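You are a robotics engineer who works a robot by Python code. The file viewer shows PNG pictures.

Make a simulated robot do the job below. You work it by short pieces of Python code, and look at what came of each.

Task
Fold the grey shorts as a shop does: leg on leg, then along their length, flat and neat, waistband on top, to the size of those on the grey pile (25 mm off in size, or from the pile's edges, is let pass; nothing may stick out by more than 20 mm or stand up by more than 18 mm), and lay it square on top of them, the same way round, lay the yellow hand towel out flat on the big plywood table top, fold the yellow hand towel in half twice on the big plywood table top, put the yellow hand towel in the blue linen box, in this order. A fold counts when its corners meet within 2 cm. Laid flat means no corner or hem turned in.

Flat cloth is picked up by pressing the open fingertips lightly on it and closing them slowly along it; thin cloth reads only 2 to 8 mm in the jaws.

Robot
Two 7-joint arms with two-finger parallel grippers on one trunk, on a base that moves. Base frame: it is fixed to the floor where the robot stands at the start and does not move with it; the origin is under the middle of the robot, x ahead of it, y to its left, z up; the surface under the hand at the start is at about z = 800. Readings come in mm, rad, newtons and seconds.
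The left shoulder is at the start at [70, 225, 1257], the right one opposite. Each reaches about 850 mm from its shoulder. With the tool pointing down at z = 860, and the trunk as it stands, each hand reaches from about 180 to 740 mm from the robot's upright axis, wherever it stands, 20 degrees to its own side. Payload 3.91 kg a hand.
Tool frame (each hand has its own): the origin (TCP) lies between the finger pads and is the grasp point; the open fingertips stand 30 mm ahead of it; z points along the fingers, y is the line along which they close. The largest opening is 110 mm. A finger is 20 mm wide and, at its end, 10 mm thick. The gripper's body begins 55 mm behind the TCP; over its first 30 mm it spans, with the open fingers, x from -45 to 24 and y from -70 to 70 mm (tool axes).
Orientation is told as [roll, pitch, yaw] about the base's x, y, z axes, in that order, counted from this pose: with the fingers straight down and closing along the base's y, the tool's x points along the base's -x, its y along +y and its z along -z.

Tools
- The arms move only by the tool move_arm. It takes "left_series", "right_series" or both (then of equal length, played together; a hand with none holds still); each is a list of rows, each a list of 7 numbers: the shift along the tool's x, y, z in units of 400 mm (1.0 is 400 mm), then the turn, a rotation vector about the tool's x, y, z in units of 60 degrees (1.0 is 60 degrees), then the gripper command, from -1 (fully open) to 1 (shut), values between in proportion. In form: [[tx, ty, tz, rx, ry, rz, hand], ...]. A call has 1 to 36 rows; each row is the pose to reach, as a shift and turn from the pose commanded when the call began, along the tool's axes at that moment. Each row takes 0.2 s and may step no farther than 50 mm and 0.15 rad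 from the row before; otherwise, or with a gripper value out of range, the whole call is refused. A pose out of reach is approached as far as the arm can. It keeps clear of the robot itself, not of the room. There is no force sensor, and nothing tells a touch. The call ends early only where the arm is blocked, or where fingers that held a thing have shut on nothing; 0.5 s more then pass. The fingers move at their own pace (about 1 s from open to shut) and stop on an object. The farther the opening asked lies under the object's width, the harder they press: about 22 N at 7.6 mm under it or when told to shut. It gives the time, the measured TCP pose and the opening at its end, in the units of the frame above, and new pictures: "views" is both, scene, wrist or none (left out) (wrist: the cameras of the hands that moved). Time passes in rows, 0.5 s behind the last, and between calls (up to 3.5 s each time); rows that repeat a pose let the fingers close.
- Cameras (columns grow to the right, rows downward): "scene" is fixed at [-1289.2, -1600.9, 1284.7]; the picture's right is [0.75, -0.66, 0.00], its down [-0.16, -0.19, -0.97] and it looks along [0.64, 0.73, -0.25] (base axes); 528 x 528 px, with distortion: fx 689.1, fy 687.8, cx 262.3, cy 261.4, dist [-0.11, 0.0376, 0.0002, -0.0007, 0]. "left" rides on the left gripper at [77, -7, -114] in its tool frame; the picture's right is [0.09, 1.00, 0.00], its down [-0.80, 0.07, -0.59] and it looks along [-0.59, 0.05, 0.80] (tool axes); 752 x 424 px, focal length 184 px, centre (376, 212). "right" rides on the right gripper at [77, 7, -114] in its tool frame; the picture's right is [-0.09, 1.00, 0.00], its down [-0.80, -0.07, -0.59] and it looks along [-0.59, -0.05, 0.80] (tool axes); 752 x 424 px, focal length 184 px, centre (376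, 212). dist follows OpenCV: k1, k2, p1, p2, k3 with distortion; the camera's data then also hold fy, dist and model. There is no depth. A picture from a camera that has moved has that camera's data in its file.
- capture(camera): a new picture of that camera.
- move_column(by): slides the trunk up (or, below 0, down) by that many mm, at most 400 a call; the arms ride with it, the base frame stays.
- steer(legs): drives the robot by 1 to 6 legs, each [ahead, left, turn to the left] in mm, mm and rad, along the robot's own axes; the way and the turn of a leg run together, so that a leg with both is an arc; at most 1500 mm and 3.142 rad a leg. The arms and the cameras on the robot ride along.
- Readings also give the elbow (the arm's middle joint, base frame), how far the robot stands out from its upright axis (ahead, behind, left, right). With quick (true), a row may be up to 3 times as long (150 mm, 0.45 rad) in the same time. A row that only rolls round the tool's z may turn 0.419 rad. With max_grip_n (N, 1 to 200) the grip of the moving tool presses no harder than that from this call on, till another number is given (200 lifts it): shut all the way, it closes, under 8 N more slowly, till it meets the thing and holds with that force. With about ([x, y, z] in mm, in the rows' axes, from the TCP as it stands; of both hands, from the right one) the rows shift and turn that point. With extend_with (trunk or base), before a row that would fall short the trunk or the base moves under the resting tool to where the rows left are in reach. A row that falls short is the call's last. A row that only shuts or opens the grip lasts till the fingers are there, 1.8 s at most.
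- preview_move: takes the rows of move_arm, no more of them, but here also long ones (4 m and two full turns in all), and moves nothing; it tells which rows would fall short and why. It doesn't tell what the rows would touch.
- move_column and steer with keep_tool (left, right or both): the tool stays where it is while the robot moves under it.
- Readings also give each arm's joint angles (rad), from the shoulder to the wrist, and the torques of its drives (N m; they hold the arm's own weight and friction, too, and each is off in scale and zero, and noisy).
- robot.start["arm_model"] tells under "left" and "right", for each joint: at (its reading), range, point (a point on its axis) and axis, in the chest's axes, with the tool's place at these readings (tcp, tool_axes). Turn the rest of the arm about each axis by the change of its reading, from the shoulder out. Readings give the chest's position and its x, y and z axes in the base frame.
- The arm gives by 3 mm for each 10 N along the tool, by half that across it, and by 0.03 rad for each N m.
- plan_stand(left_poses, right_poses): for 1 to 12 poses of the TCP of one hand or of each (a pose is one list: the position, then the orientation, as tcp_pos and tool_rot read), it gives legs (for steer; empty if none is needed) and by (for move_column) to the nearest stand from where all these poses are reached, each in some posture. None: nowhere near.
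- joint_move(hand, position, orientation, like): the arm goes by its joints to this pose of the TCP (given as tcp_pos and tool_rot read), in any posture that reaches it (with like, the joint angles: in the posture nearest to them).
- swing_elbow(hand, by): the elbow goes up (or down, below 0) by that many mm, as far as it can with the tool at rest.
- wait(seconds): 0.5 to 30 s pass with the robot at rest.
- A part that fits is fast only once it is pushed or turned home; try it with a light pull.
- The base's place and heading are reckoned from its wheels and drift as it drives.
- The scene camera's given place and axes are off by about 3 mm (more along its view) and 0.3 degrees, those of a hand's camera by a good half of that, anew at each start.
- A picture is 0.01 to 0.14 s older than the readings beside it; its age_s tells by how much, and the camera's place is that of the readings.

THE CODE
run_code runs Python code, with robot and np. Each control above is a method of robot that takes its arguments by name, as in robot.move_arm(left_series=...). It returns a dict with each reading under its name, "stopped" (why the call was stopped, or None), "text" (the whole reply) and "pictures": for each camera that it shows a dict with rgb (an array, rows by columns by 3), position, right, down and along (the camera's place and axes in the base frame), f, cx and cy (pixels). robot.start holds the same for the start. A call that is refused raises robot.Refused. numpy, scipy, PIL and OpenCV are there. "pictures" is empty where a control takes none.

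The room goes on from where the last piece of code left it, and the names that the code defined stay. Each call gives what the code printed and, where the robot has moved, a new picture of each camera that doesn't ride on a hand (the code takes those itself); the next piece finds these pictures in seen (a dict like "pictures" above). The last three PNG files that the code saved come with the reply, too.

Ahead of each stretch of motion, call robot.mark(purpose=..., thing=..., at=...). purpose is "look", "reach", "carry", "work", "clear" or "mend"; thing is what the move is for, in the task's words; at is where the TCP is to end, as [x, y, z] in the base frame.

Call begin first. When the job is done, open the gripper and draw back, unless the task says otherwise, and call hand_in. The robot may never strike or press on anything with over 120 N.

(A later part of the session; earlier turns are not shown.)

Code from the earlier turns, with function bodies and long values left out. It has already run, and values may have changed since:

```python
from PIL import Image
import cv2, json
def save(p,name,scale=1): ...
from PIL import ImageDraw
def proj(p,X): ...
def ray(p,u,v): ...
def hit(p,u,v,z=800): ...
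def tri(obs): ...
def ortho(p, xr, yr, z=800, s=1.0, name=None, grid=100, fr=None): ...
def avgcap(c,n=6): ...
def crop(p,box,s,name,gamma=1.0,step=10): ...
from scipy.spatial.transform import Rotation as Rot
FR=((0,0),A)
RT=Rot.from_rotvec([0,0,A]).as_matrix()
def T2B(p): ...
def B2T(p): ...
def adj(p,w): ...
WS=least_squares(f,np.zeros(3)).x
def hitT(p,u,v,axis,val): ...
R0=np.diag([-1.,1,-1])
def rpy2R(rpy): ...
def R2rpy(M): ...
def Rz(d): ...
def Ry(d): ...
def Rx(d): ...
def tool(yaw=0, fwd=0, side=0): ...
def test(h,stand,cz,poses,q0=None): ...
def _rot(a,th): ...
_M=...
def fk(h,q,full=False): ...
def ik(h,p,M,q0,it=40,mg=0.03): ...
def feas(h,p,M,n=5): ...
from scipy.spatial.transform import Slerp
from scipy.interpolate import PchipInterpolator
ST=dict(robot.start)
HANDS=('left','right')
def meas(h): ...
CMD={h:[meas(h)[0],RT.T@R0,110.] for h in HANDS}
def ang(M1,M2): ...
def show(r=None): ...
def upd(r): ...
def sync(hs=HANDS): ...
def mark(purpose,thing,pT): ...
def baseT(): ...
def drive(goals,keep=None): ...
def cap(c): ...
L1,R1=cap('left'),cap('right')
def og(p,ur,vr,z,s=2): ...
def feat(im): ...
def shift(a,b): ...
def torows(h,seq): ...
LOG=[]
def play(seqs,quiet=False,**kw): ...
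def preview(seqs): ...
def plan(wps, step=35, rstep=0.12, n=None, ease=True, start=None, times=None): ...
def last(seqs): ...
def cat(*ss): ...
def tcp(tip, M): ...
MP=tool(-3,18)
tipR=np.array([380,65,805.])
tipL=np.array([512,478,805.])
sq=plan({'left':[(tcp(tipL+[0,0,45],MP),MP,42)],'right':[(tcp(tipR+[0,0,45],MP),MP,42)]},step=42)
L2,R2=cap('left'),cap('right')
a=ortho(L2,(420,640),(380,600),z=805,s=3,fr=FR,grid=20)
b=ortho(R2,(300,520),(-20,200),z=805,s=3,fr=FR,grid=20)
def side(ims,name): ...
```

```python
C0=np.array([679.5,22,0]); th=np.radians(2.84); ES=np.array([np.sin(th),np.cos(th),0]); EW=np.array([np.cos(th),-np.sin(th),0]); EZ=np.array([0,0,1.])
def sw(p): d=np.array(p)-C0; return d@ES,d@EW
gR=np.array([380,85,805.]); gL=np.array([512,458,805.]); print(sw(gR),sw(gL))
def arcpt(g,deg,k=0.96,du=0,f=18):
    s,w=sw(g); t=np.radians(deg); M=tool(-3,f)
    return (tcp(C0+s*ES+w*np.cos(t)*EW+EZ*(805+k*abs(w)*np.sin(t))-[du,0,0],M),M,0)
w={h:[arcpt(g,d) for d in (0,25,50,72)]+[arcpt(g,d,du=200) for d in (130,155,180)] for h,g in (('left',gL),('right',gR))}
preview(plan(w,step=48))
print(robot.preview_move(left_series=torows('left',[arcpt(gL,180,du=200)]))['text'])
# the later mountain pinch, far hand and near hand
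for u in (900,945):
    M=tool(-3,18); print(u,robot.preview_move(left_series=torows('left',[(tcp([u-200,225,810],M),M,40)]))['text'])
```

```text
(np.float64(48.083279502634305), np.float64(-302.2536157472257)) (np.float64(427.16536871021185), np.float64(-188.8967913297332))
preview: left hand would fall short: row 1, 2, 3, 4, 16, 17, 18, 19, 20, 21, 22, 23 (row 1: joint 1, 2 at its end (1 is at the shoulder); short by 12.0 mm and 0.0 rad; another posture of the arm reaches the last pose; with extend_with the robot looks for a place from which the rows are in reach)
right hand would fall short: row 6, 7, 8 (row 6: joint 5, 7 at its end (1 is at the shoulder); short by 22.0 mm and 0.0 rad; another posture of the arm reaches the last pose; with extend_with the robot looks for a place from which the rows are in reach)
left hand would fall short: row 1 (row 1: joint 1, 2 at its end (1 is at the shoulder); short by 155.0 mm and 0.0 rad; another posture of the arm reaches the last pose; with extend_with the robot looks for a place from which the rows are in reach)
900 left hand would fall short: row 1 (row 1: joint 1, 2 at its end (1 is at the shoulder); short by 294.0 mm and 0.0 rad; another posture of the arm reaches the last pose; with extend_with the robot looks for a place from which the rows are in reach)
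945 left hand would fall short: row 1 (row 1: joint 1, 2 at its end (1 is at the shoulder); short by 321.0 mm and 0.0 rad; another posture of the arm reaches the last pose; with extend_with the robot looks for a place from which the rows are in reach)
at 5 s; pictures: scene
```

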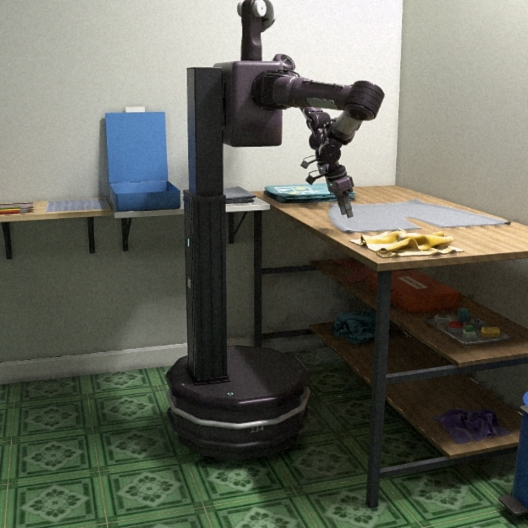

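```python
def ikm(h,p,M,q0,it=25):
    # local solver that also keeps away from the joint ends
    rg=_M[h][5]; mid=rg.mean(1); half=(rg[:,1]-rg[:,0])/2
    q,e=ik(h,p,M,q0,mg=0.0)
    def cost(q): d=np.minimum(q-rg[:,0],rg[:,1]-q); return np.sum(1/(d+0.08)**2)
    for k in range(it):
        t,Rt,P,Ax=fk(h,q,True); J=np.concatenate([np.cross(Ax,t-P).T/300,Ax.T]); n=np.linalg.svd(J)[2][-1]
        c=[cost(q-0.04*n),cost(q),cost(q+0.04*n)]; i=int(np.argmin(c))
        if i==1: break
        q2,e2=ik(h,p,M,q+(i-1)*0.04*n,it=5,mg=0.0)
        if e2>max(e,1)+0.5: break
        q,e=q2,e2
    return q,e,np.min(np.minimum(q-rg[:,0],rg[:,1]-q))
def rel(stand,p,M,cz=1257):
    Rb=Rz(stand[2]); return Rb.T@(np.array(p)-[stand[0],stand[1],cz])-[-1,-3.3,0],Ry(0.3)@Rb.T@M
def track(h,q,items,verbose=True,cz=1257):
    worst=9;out=[]
    for stand,p,M in items:
        q,e,mg=ikm(h,*rel(stand,p,M,cz),q); worst=min(worst,mg if e<2 else -e); out.append((q.round(2),round(e),round(mg,2)))
    if verbose:
        for o in out: print('   ',*o)
    return worst,q
b0=(66.7,267.5,0); b1=(266.7,267.5,0)
print(fk('right',ST['right_joint angles'])[0],rel(b0,*meas('right'))[0],ang(fk('right',ST['right_joint angles'])[1],rel(b0,*meas('right'))[1]))
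def toolw(yaw,fwd,side=0,hd=0): return Rz(hd)@Rx(side)@Ry(-fwd)@Rz(yaw)@R0   # lean in the frame hd, roll yaw about the fingers
for h,g in (('left',gL),('right',gR)):
  for yaw in (0,180):
    q0=np.array([1.5,1.0,-2.1,2.3,-1.1,-0.6,2.8 if yaw==0 else -0.3])
    if h=='left': q0=np.array([1.5,1.0,-2.1,2.3,-1.1,-0.6,2.8 if yaw==0 else -0.3])
    M=toolw(yaw,18,hd=-3); items=[(b0 if d<80 else b1,arcpt(g,d)[0],M) for d in (0,25,50,72,108,130,155,180)]
    print(h,yaw); track(h,q0,items)
```

```text
[ 309.12286584 -200.43558004 -372.22993921] [ 313.55315545 -200.22856825 -375.        ] 0.013108274719757179
left 0
    [ 1.17  0.91 -1.67  1.89 -1.01 -0.58  2.34] 0 0.46
    [ 1.6   0.88 -1.93  1.98 -1.08 -0.37  2.55] 0 0.38
    [ 1.84  0.78 -2.02  1.87 -1.11 -0.15  2.58] 0 0.36
    [ 1.9   0.65 -2.04  1.62 -1.1   0.01  2.49] 0 0.36
    [ 1.97  0.78 -2.05  1.98 -1.15 -0.09  2.68] 0 0.32
    [ 1.81  0.67 -2.    1.69 -1.09 -0.09  2.52] 0 0.37
    [ 1.57  0.56 -1.88  1.37 -1.04 -0.15  2.32] 0 0.42
    [ 1.31  0.48 -1.71  1.11 -0.97 -0.26  2.11] 0 0.49
left 180
    [ 1.27  0.9  -1.79  1.9  -0.97 -0.55 -0.76] 0 0.5
    [ 1.66  0.87 -2.    1.99 -1.05 -0.35 -0.57] 0 0.41
    [ 1.87  0.77 -2.06  1.87 -1.09 -0.14 -0.56] 0 0.38
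    [ 1.93  0.64 -2.08  1.63 -1.08  0.02 -0.64] 0 0.39
    [ 2.02  0.76 -2.12  1.98 -1.11 -0.07 -0.45] 0 0.36
    [ 1.85  0.66 -2.06  1.69 -1.06 -0.07 -0.6 ] 0 0.41
    [ 1.6   0.55 -1.94  1.38 -1.01 -0.12 -0.79] 0 0.45
    [ 1.35  0.47 -1.8   1.12 -0.94 -0.21 -0.99] 0 0.53
right 0
    [ 0.85  1.01 -1.52  2.25 -1.15 -0.92  2.64] 0 0.27
    [ 1.41  1.02 -1.61  2.43 -1.47 -0.48  3.  ] 8 0.0
    [ 2.08  0.89 -1.93  2.26 -1.35 -0.03  2.96] 0 0.04
    [ 2.28  0.68 -2.15  1.86 -1.2   0.21  2.75] 0 0.25
    [ 2.31  0.73 -2.15  1.92 -1.21  0.2   2.76] 0 0.25
    [ 2.02  0.56 -2.12  1.48 -1.13  0.16  2.53] 0 0.33
    [ 1.64  0.36 -1.96  0.91 -1.07  0.09  2.24] 0 0.39
    [ 1.35  0.01 -2.39  0.28 -0.74  0.48  2.34] 0 0.18
right 180
    [ 1.13  0.98 -1.84  2.25 -1.06 -0.86 -0.41] 0 0.26
    [ 1.87  0.89 -2.09  2.45 -1.24 -0.4  -0.02] 0 0.06
    [ 2.31  0.81 -2.19  2.27 -1.17  0.04 -0.14] 0 0.24
    [ 2.32  0.66 -2.2   1.87 -1.16  0.23 -0.37] 0 0.3
    [ 2.34  0.71 -2.2   1.93 -1.17  0.22 -0.37] 0 0.29
    [ 2.04  0.56 -2.14  1.48 -1.12  0.17 -0.6 ] 0 0.35
    [ 1.66  0.35 -2.01  0.92 -1.05  0.12 -0.88] 0 0.42
    [ 1.35  0.01 -2.39  0.28 -0.73  0.48 -0.8 ] 0 0.17
at 5 s; pictures: none, as the robot has not moved
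```

```python
def jpath(h,qa,qb,stand,cz=1257):
    for s in np.linspace(0,1,9):
        t,M=fk(h,np.array(qa)*(1-s)+np.array(qb)*s); print('  ',(Rz(stand[2])@t+[stand[0],stand[1],cz]).round(0),M[:,2].round(2))
for dz in (45,110):
    p=tcp(tipL+[0,0,dz],MP); qb,e,mg=ikm('left',*rel(b0,p,MP),[1.2,0.9,-1.7,1.9,-1.0,-0.58,2.35]); print(dz,qb.round(2),e,mg)
    jpath('left',ST['left_joint angles'],qb,b0)
def foldpt(g,x,z,f,du=0):
    # x: -1..1 across the fold, z: height as a share of the half width
    s,w=sw(g); M=tool(-3,f); return (tcp(C0+s*ES+abs(w)*x*EW+EZ*(805+z*abs(w))-[du,0,0],M),M,0)
prof=[(-1,0,18),(-0.9,0.2,14),(-0.68,0.5,10),(-0.45,0.76,10),(-0.3,0.9,10)]
for h,g,q in (('right',gR,ST['right_joint angles']),('left',gL,qb)):
    print(h); track(h,q,[(b0,*foldpt(g,*p)[:2]) for p in prof])
preview(plan({'right':[foldpt(gR,*p) for p in prof]}))
```

```text
45 [ 1.42  0.99 -1.83  1.99 -1.05 -0.47  2.43] 0.23099213578417915 0.41861991120903363
   [508. 480. 885.] [ 0.32 -0.02 -0.95]
   [529. 626. 932.] [ 0.39  0.2  -0.9 ]
   [503. 723. 954.] [ 0.37  0.32 -0.87]
   [467. 759. 939.] [ 0.33  0.31 -0.89]
   [449. 735. 902.] [ 0.3   0.21 -0.93]
   [455. 669. 870.] [ 0.29  0.08 -0.95]
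   [474. 587. 857.] [ 0.28 -0.04 -0.96]
   [494. 517. 863.] [ 0.28 -0.08 -0.96]
   [513. 481. 882.] [ 0.3  -0.02 -0.95]
110 [ 1.75  0.98 -1.99  2.1  -1.13 -0.31  2.58] 0.0006967685051942383 0.3406066028802306
   [508. 480. 885.] [ 0.32 -0.02 -0.95]
   [528. 628. 940.] [ 0.38  0.2  -0.9 ]
   [499. 719. 966.] [ 0.37  0.3  -0.88]
   [466. 742. 953.] [ 0.33  0.25 -0.91]
   [456. 703. 922.] [ 0.32  0.12 -0.94]
   [468. 627. 903.] [ 0.31 -0.04 -0.95]
   [486. 545. 905.] [ 0.29 -0.15 -0.94]
   [499. 489. 922.] [ 0.28 -0.15 -0.95]
   [513. 481. 947.] [ 0.3  -0.02 -0.95]
right
    [ 0.85  1.01 -1.53  2.25 -1.15 -0.92  2.64] 0 0.27
    [ 1.37  0.95 -1.78  2.28 -1.3  -0.56  2.9 ] 0 0.1
    [ 1.92  0.85 -2.01  2.15 -1.26 -0.07  2.89] 0 0.11
    [ 2.2   0.7  -2.14  1.92 -1.22  0.24  2.78] 0 0.22
    [ 2.28  0.58 -2.21  1.72 -1.2   0.39  2.68] 0 0.27
left
    [ 1.19  0.91 -1.7   1.89 -1.   -0.58  2.35] 0 0.47
    [ 1.5   0.83 -1.91  1.86 -1.06 -0.35  2.49] 0 0.41
    [ 1.76  0.7  -2.05  1.73 -1.1  -0.05  2.53] 0 0.37
    [ 1.88  0.6  -2.09  1.58 -1.12  0.12  2.5 ] 0 0.35
    [ 1.94  0.52 -2.14  1.46 -1.12  0.23  2.46] 0 0.35
preview: every row is in reach
at 5 s; pictures: scene
```

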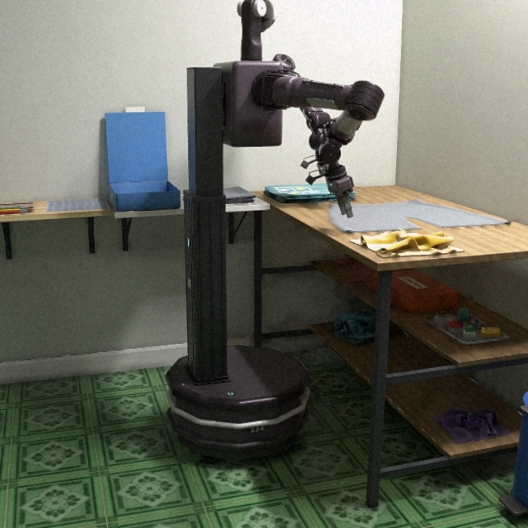

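```python
def jmove(h,p,M,like):
    r=robot.joint_move(hand=h,position=[float(x) for x in T2B(p)],orientation=[float(x) for x in R2rpy(RT@M)],like=[float(x) for x in like]); upd(r); CMD[h][0]=np.array(p,float); CMD[h][1]=M; show(); return r
pu=tcp(tipL+[0,0,120],MP)
mark('reach','grey shorts',pu)
play(plan({'left':[(pu,MP,42)]}),quiet=True)
r=jmove('left',pu,MP,[1.75,0.98,-1.99,2.1,-1.13,-0.31,2.58])
prof2=[(0.5,0.8,12),(0.8,0.42,16),(1,0.05,20)]
preview(plan({h:[foldpt(g,*p) for p in prof]+[foldpt(g,*p,du=215) for p in prof2] for h,g in (('left',gL),('right',gR))},step=48))
```

```text
t 11.6 stopped: None | base T [ 66.7 267.5] -0.1 chest z 1253.5
  left [512.5 478.3 956.5] err [ 0.2  0.3 -0.1] [-0.2  0.2 -0.1] open 41.6 q [ 1.72  1.02 -1.9   2.14 -1.19 -0.31  2.59] elb [ 306.  735. 1274.]
  right [379.7  64.3 882.5] err [-0.6 -0.7  0.9] [-0.3  0.1  0.2] open 42.0 q [ 1.5   1.03 -2.07  2.42 -1.12 -0.74  2.88] elb [ 302. -209. 1233.]
preview: every row is in reach
at 12 s; pictures: scene
```

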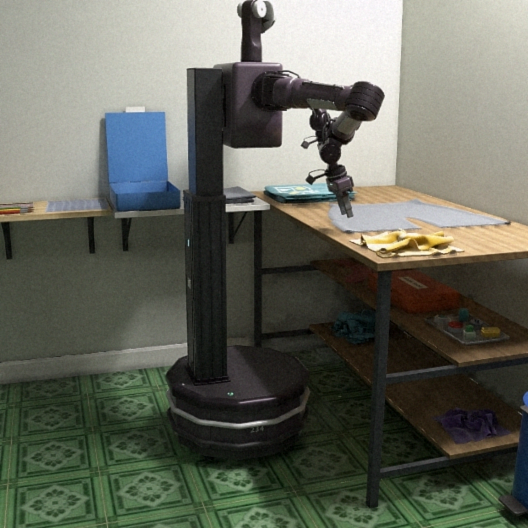

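```python
tipR=np.array([381,68.5,0.]); tipL=np.array([513,475,0.])
mark('reach','grey shorts',tcp(tipR+803*EZ,MP))
tq0={h:np.array(ST[h+'_joint torques']) for h in HANDS}
sq=plan({'left':[(tcp(tipL+815*EZ,MP),MP,42),(tcp(tipL+802.5*EZ,MP),MP,42)],'right':[(tcp(tipR+815*EZ,MP),MP,42),(tcp(tipR+802.5*EZ,MP),MP,42)]},times=[4,2],n=7)
play(sq)
def force(h):
    # rough force on the tool from the change of the drive torques
    t,Rt,P,Ax=fk(h,ST[h+'_joint angles'],True); J=np.cross(Ax,t+30*Rt[:,2]-P)/1000
    return np.linalg.lstsq(J,-(np.array(ST[h+'_joint torques'])-tq0[h]),rcond=None)[0].round(1)
for h in HANDS: print(h,ST[h+'_joint torques'],force(h))
def fing(p,box=(276,90,476,240),s=3.5): 
    im=Image.fromarray(p['rgb']).crop(box); return im.resize((int(im.width*s),int(im.height*s)),Image.BICUBIC).rotate(180)
def wr(name='a.png',**k):
    global Lc,Rc
    Lc,Rc=cap('left'),cap('right'); side([fing(Lc,**k),fing(Rc,**k)],name)
wr()
```

```text
t 13.3 stopped: None | base T [ 66.7 267.5] -0.1 chest z 1256.5
  left [513.2 475.2 834.9] err [-0.   0.2  0.8] [-0.2  0.2  0. ] open 41.6 q [ 1.46  0.92 -2.04  1.93 -0.85 -0.49  2.41] elb [ 328.  717. 1226.]
  right [380.5  68.1 834.4] err [-0.7 -0.4  0.3] [-0.4  0.1  0.2] open 42.0 q [ 1.32  1.01 -2.07  2.28 -0.92 -0.84  2.68] elb [ 300. -205. 1204.]
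left [11.56, -0.12, 6.21, 2.06, 0.26, -0.04, 0.0] [ 4.5 -2.1 -5.1]
right [9.16, 1.07, 5.14, 3.89, 0.17, 0.07, -0.05] [ 2.9  2.4 -6.5]
at 13 s; pictures: scene, a.png
```

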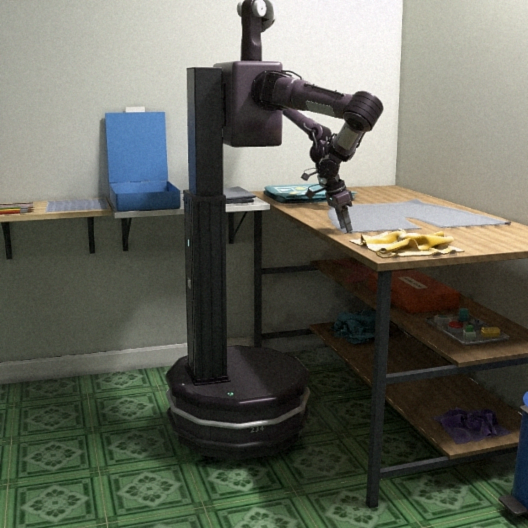

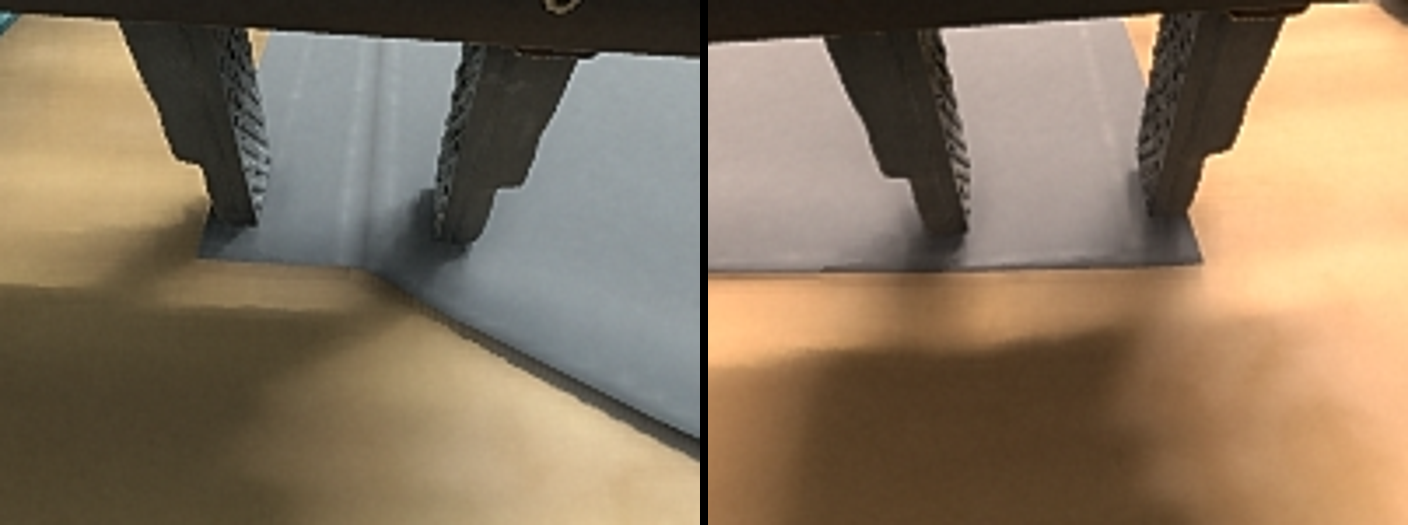

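```python
tq0={h:np.array(ST[h+'_joint torques']) for h in HANDS}
play({h:[(CMD[h][0]-1.5*EZ,MP,42)] for h in HANDS})
for h in HANDS: print(h,ST[h+'_joint torques'],force(h))
wr()
```

```text
t 13.9 stopped: None | base T [ 66.7 267.5] -0.1 chest z 1256.6
  left [513.3 475.2 834.4] err [0.1 0.3 1.8] [-0.2  0.1 -0.1] open 41.5 q [ 1.46  0.92 -2.04  1.93 -0.85 -0.49  2.4 ] elb [ 328.  716. 1226.]
  right [380.4  68.2 833.9] err [-0.8 -0.3  1.3] [-0.4  0.   0.2] open 42.0 q [ 1.32  1.01 -2.07  2.28 -0.92 -0.84  2.68] elb [ 300. -205. 1204.]
left [10.95, -0.14, 5.61, 2.03, -0.04, 0.0, 0.07] [ 0.4 -0.2  1.2]
right [8.39, 0.44, 4.74, 3.5, 0.32, 0.2, -0.1] [-0.8 -1.6  4.4]
at 14 s; pictures: scene, a.png
```

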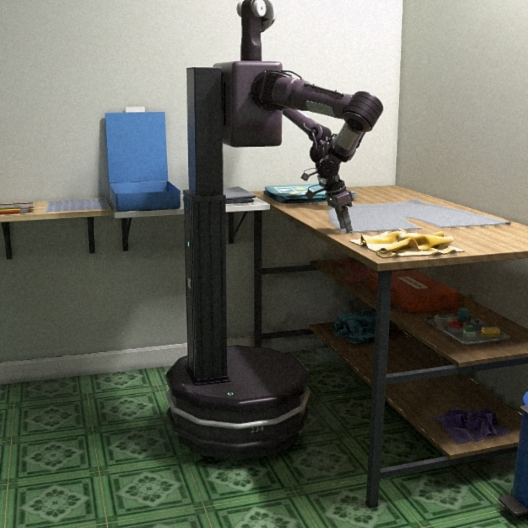

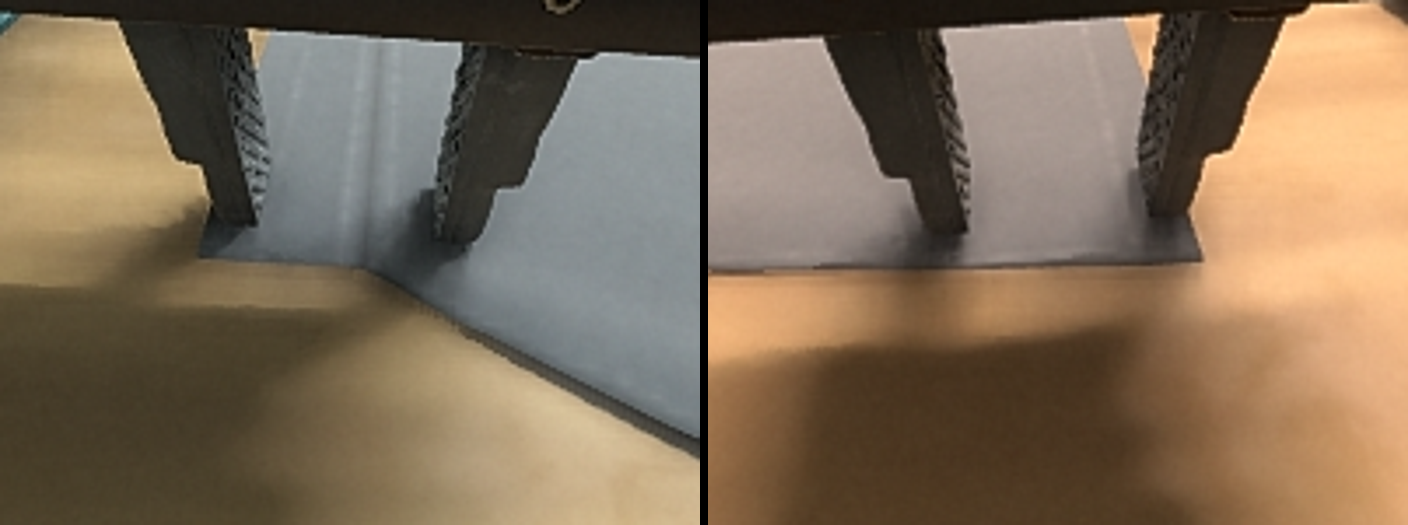

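```python
def pinch(shift,o0=None,ostep=5.0,**kw):
    # shift: hand -> unit direction in which the hand travels as it closes (the finger on that side stays put); 0 = centred
    sq={}
    for h,d in shift.items():
        p,M,o=CMD[h]; n=int(np.ceil((max(CMD[k][2] for k in shift)-12)/ostep)); d=np.array(d,float)
        os_=list(np.linspace(o,12,n+1)[1:])+[0,0,0]
        # the fingers follow about one row later than the arm
        lag=[o]+os_[:-1]
        sq[h]=[(p+d*(o-max(0.5*(a+b),6))/2,M,a) for a,b in zip(os_,lag)]
    return play(sq,**kw)
mark('work','grey shorts',CMD['right'][0]+18*ES)
pinch({'left':-ES,'right':ES})
wr()
```

```text
t 15.8 stopped: None | base T [ 66.7 267.5] -0.1 chest z 1256.4
  left [512.6 456.5 834.5] err [ 0.2 -0.5  1.9] [ 0.2 -0.3 -0.2] open 7.3 q [ 1.44  0.86 -2.02  1.93 -0.88 -0.52  2.46] elb [ 341.  705. 1221.]
  right [381.1  85.4 834.1] err [-1.  -1.1  1.5] [-0.  -0.4  0.3] open 4.6 q [ 1.3   0.94 -2.04  2.27 -0.98 -0.86  2.77] elb [ 316. -192. 1196.]
at 16 s; pictures: scene, a.png
```

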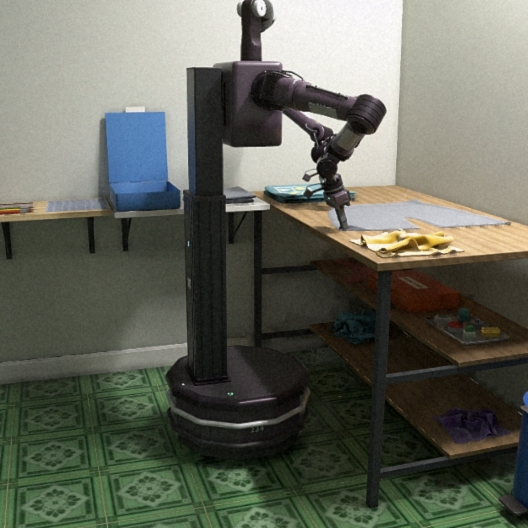

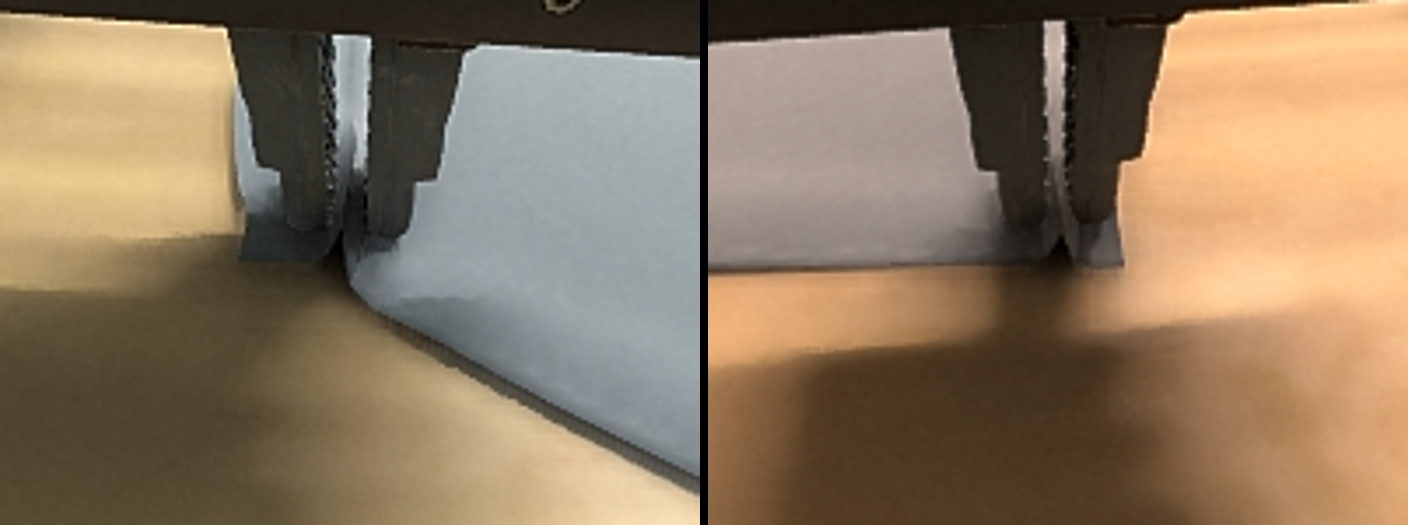

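```python
gR=np.array([382,86.5,805.]); gL=np.array([512,457,805.])
pR=[(-0.985,0.05,18),(-0.89,0.22,14),(-0.69,0.52,10),(-0.48,0.78,10),(-0.355,0.915,10)]
pL=[(-0.985,0.06,18),(-0.91,0.22,16),(-0.78,0.47,14),(-0.65,0.68,12),(-0.56,0.79,10)]
sq=plan({'left':[foldpt(gL,*p) for p in pL],'right':[foldpt(gR,*p) for p in pR]},step=30)
preview(sq)
mark('work','grey shorts',sq['right'][-1][0])
play(sq)
Lc,Rc=cap('left'),cap('right')
def both(name='a.png',s=1):
    global Lc,Rc
    Lc,Rc=cap('left'),cap('right')
    ims=[Image.fromarray(p['rgb']).rotate(180) for p in (Lc,Rc)]
    o=Image.new('RGB',(752,2*300)); 
    for i,im in enumerate(ims): o.paste(im.crop((0,124,752,424)),(0,300*i))
    o.resize((int(752*1.8),int(600*1.8)),Image.BICUBIC).save(name)
def sc(name='s.png',box=(230,100,528,290),s=4.5,n=4):
    global Sc
    Sc=adj(avgcap('scene',n),WS); crop(Sc,box,s,name,1,20)
both(); sc()
```

```text
preview: every row is in reach
t 19.6 stopped: None | base T [ 66.7 267.5] -0.1 chest z 1257.6
  left [599.6 452.9 985.1] err [-0.   0.2 -0.4] [-0.1 -0.1  0.1] open 7.0 q [ 1.74  0.72 -1.84  1.7  -1.29 -0.03  2.49] elb [ 369.  674. 1293.]
  right [ 579.4   76.5 1111.6] err [-0.7 -0.2  0.5] [ 0.1 -0.   0.1] open 4.6 q [ 2.25  0.67 -2.09  1.82 -1.3   0.33  2.71] elb [ 331. -133. 1405.]
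at 21 s; pictures: scene, a.png, s.png
```

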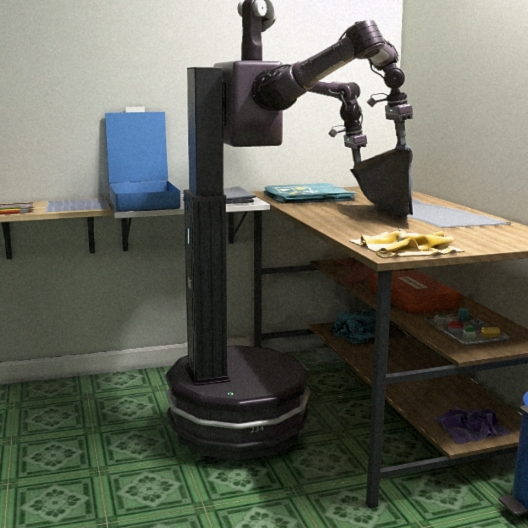

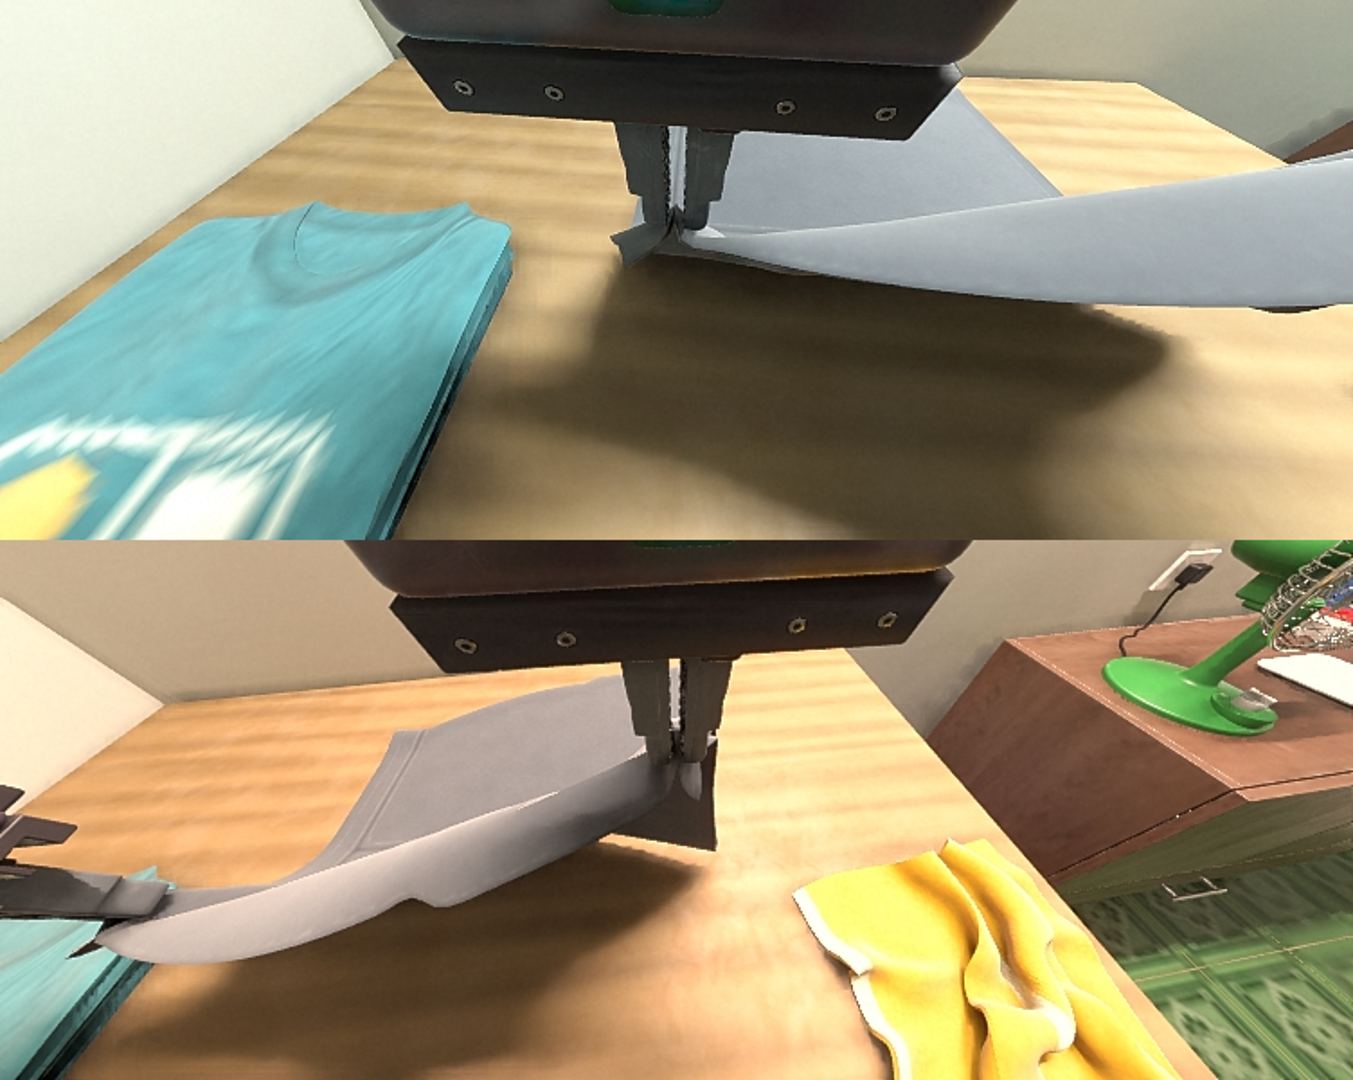

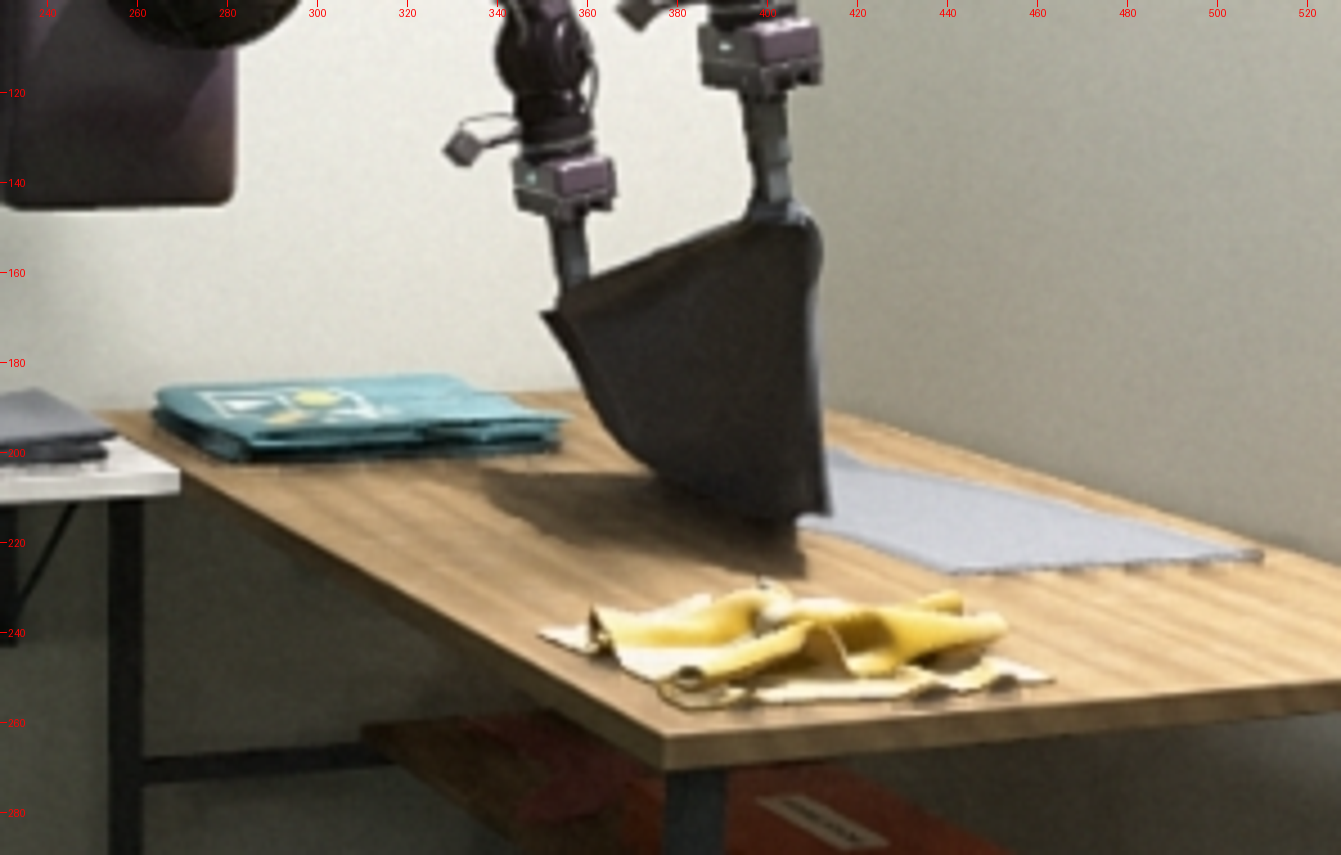

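```python
R3=Rc;L3=Lc
mark('work','grey shorts',CMD['right'][0]+[213,-10,0])
drive([(66.7+211,267.5-9,0)])
both(); sc()
side([ortho(R3,(650,1080),(-100,600),z=805,s=1,fr=FR,grid=50),ortho(Rc,(650,1080),(-100,600),z=805,s=1,fr=FR,grid=50)],'b.png')
```

```text
[[211.0342936925054, -8.851353942840298, 0.0015742720413042255]]
t 23.8 stopped: None | base T [271.5 257.8] 0.5 chest z 1257.5
  left [810.4 448.8 984.3] err [-0.   0.2 -0.4] [-0.1 -0.1  0.1] open 7.0 q [ 1.74  0.72 -1.84  1.7  -1.29 -0.03  2.49] elb [ 577.  668. 1293.]
  right [ 792.6   72.1 1110.6] err [-0.7 -0.2  0.5] [ 0.1 -0.   0.1] open 4.6 q [ 2.25  0.67 -2.09  1.81 -1.3   0.33  2.71] elb [ 546. -139. 1404.]
at 25 s; pictures: scene, a.png, s.png, b.png
```

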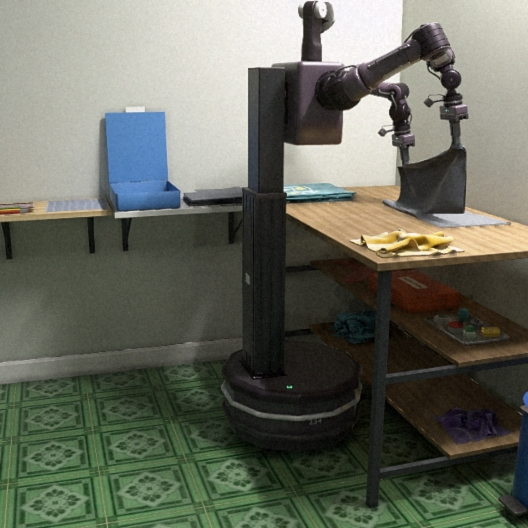

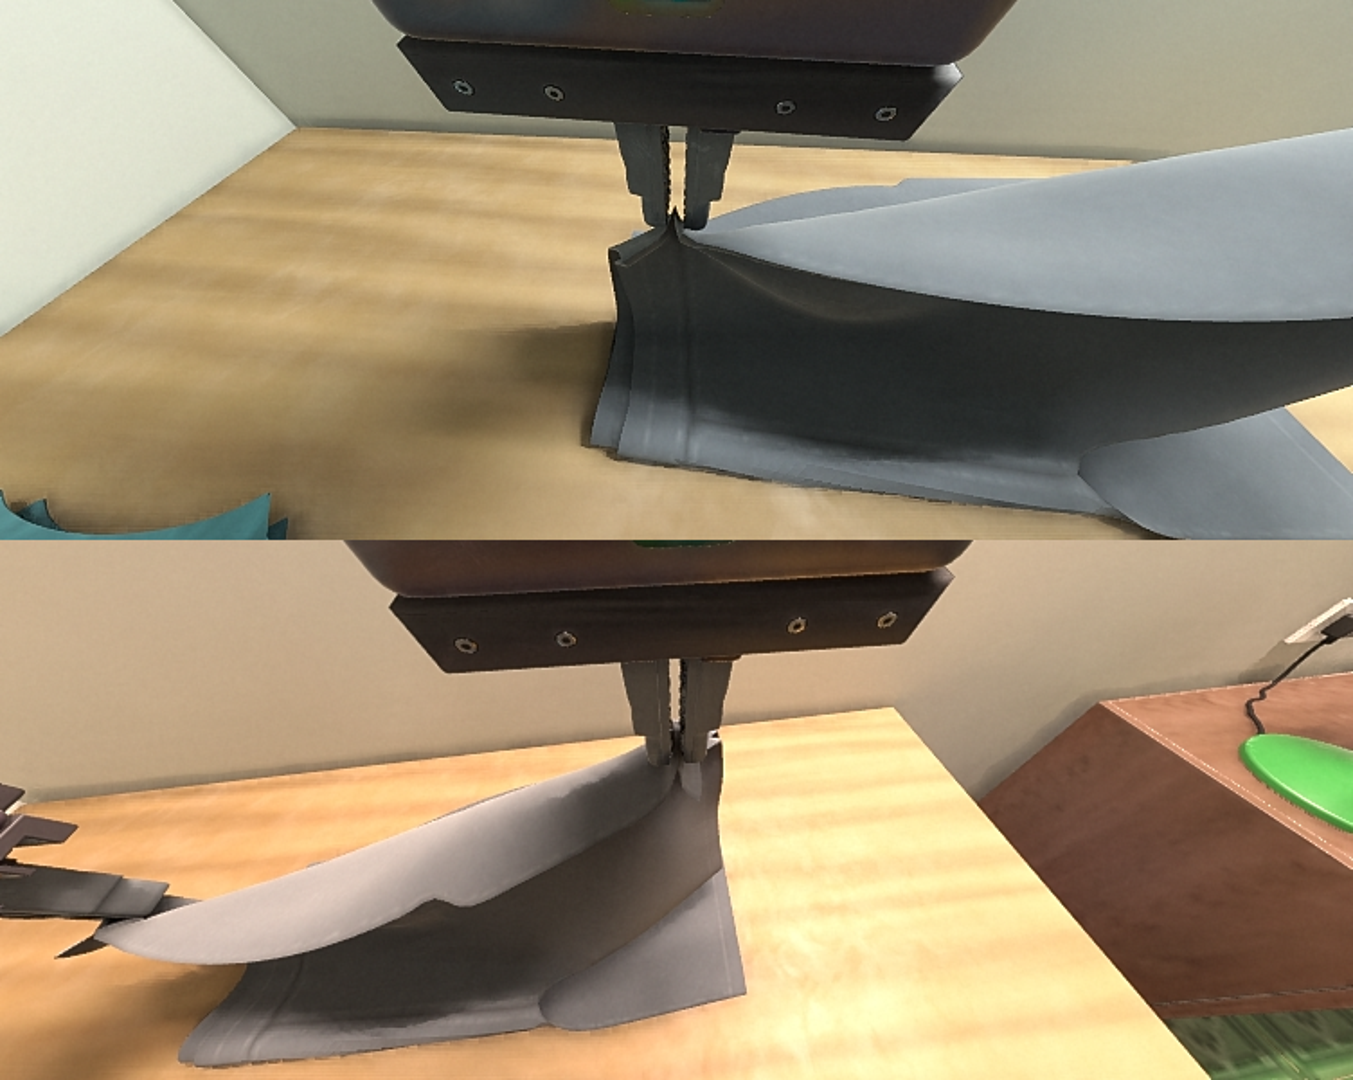

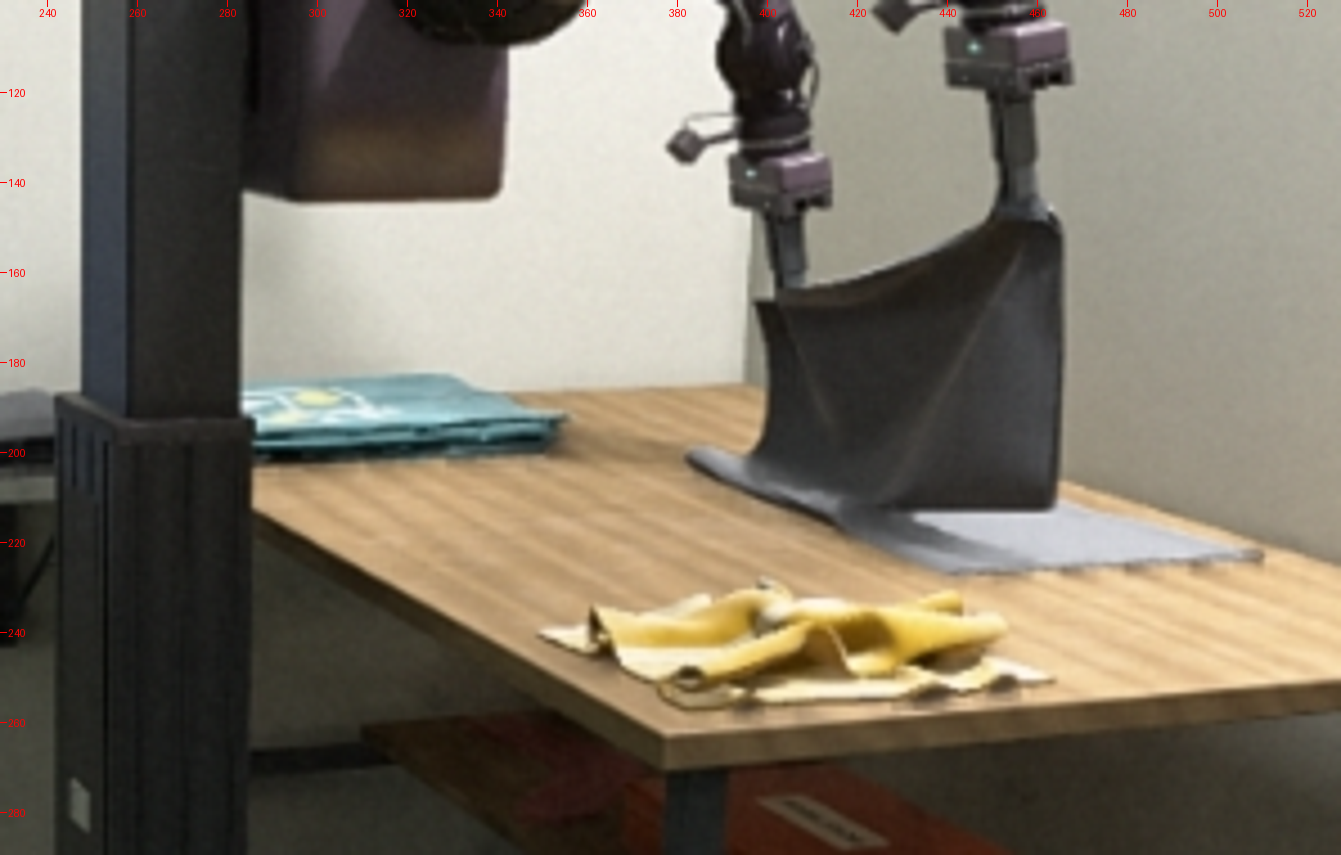

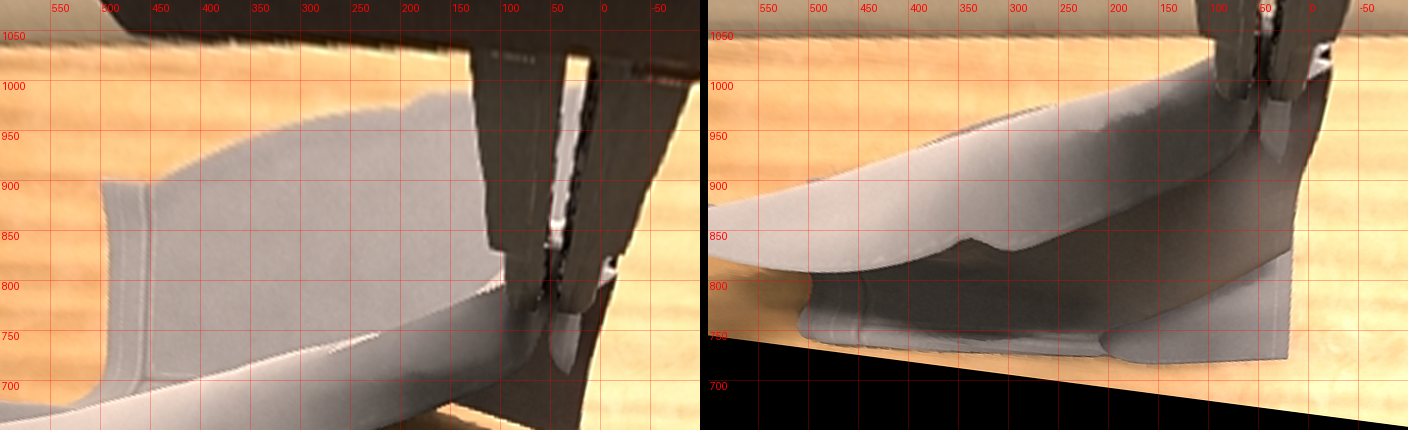

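```python
R4,L4=Rc,Lc
def grid_im(rows,name):
    H=sum(max(i.height for i in r)+6 for r in rows); W=max(sum(i.width+6 for i in r) for r in rows); o=Image.new('RGB',(W,H)); y=0
    for r in rows:
        x=0
        for i in r: o.paste(i,(x,y)); x+=i.width+6
        y+=max(i.height for i in r)+6
    o.save(name)
O=lambda p,ur,vr,z=805,s=2,g=20: ortho(p,ur,vr,z=z,s=s,fr=FR,grid=g)
grid_im([[O(R1,(680,780),(-20,240)),O(R4,(680,780),(-20,240)),O(L4,(680,780),(-20,240))],
         [O(R3,(860,1060),(120,380)),O(L4,(860,1060),(120,380)),O(L3,(860,1060),(-60,200))],
         [O(R3,(960,1080),(-420,-160),802),O(R4,(960,1080),(-420,-160),802),O(L4,(960,1080),(780,1040),802)]],'a.png')
```

```text
at 25 s; pictures: a.png
```

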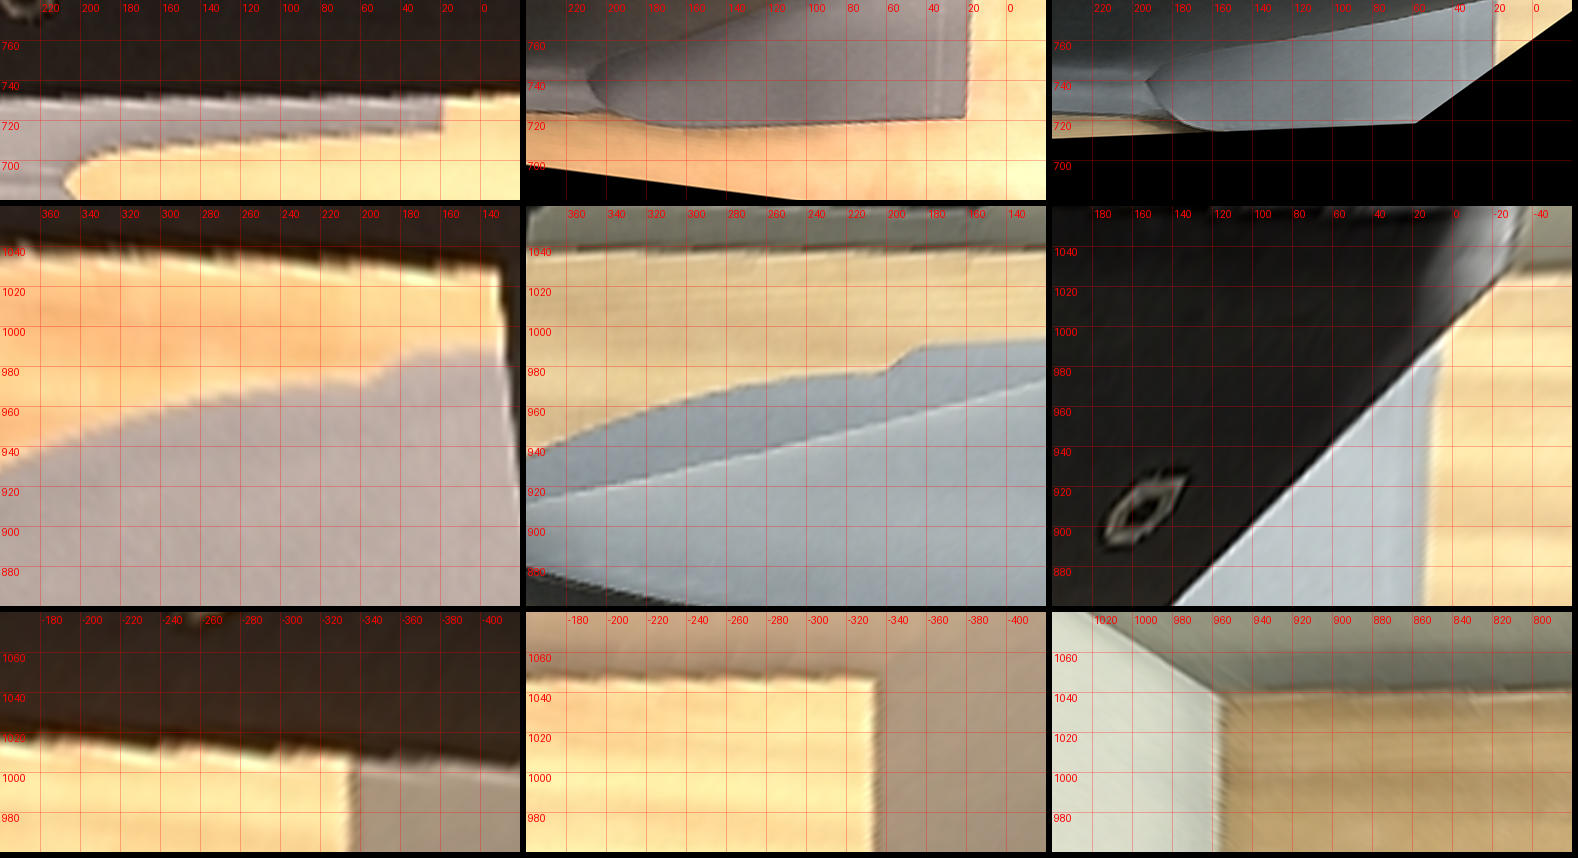

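```python
def shifted(p,d):
    q=dict(p); q['position']=p['position']+T2B(d); return q
DS=np.array([10,14,0.])
def scn(n=4): return shifted(adj(avgcap('scene',n),WS),DS)
Sx=scn(6)
def mk(p,box,s,name,pts=(),gamma=0.7,step=10):
    crop(p,box,s,name,gamma,step); im=Image.open(name); d=ImageDraw.Draw(im)
    for X in pts:
        u,v=proj(p,T2B(X)); x,y=(u-box[0]+.5)*s,(v-box[1]+.5)*s; d.ellipse([x-3,y-3,x+3,y+3],outline=(0,255,0))
    im.save(name); return im
tips=[CMD[h][0]+30*CMD[h][1][:,2] for h in HANDS]
mk(Sx,(370,130,520,235),9,'a.png',tips+[[722,20,805],[1003,6,805],[709,500,805],[697,210,805]],0.6)
for uv in [(382.5,201),(390,200),(396,199.5),(399.5,190),(399,175),(397.5,166)]: print(hitT(Sx,*uv,1,500).round(0))
for uv in [(464,212.5),(465.5,170),(465,152),(461,146)]: print(hitT(Sx,*uv,1,35).round(0))
```

```text
[746. 500. 812.]
[780. 500. 814.]
[807. 500. 815.]
[821. 500. 853.]
[816. 500. 915.]
[807. 500. 951.]
[819.  35. 844.]
[814.  35. 992.]
[ 807.   35. 1053.]
[ 790.   35. 1074.]
at 26 s; pictures: a.png
```

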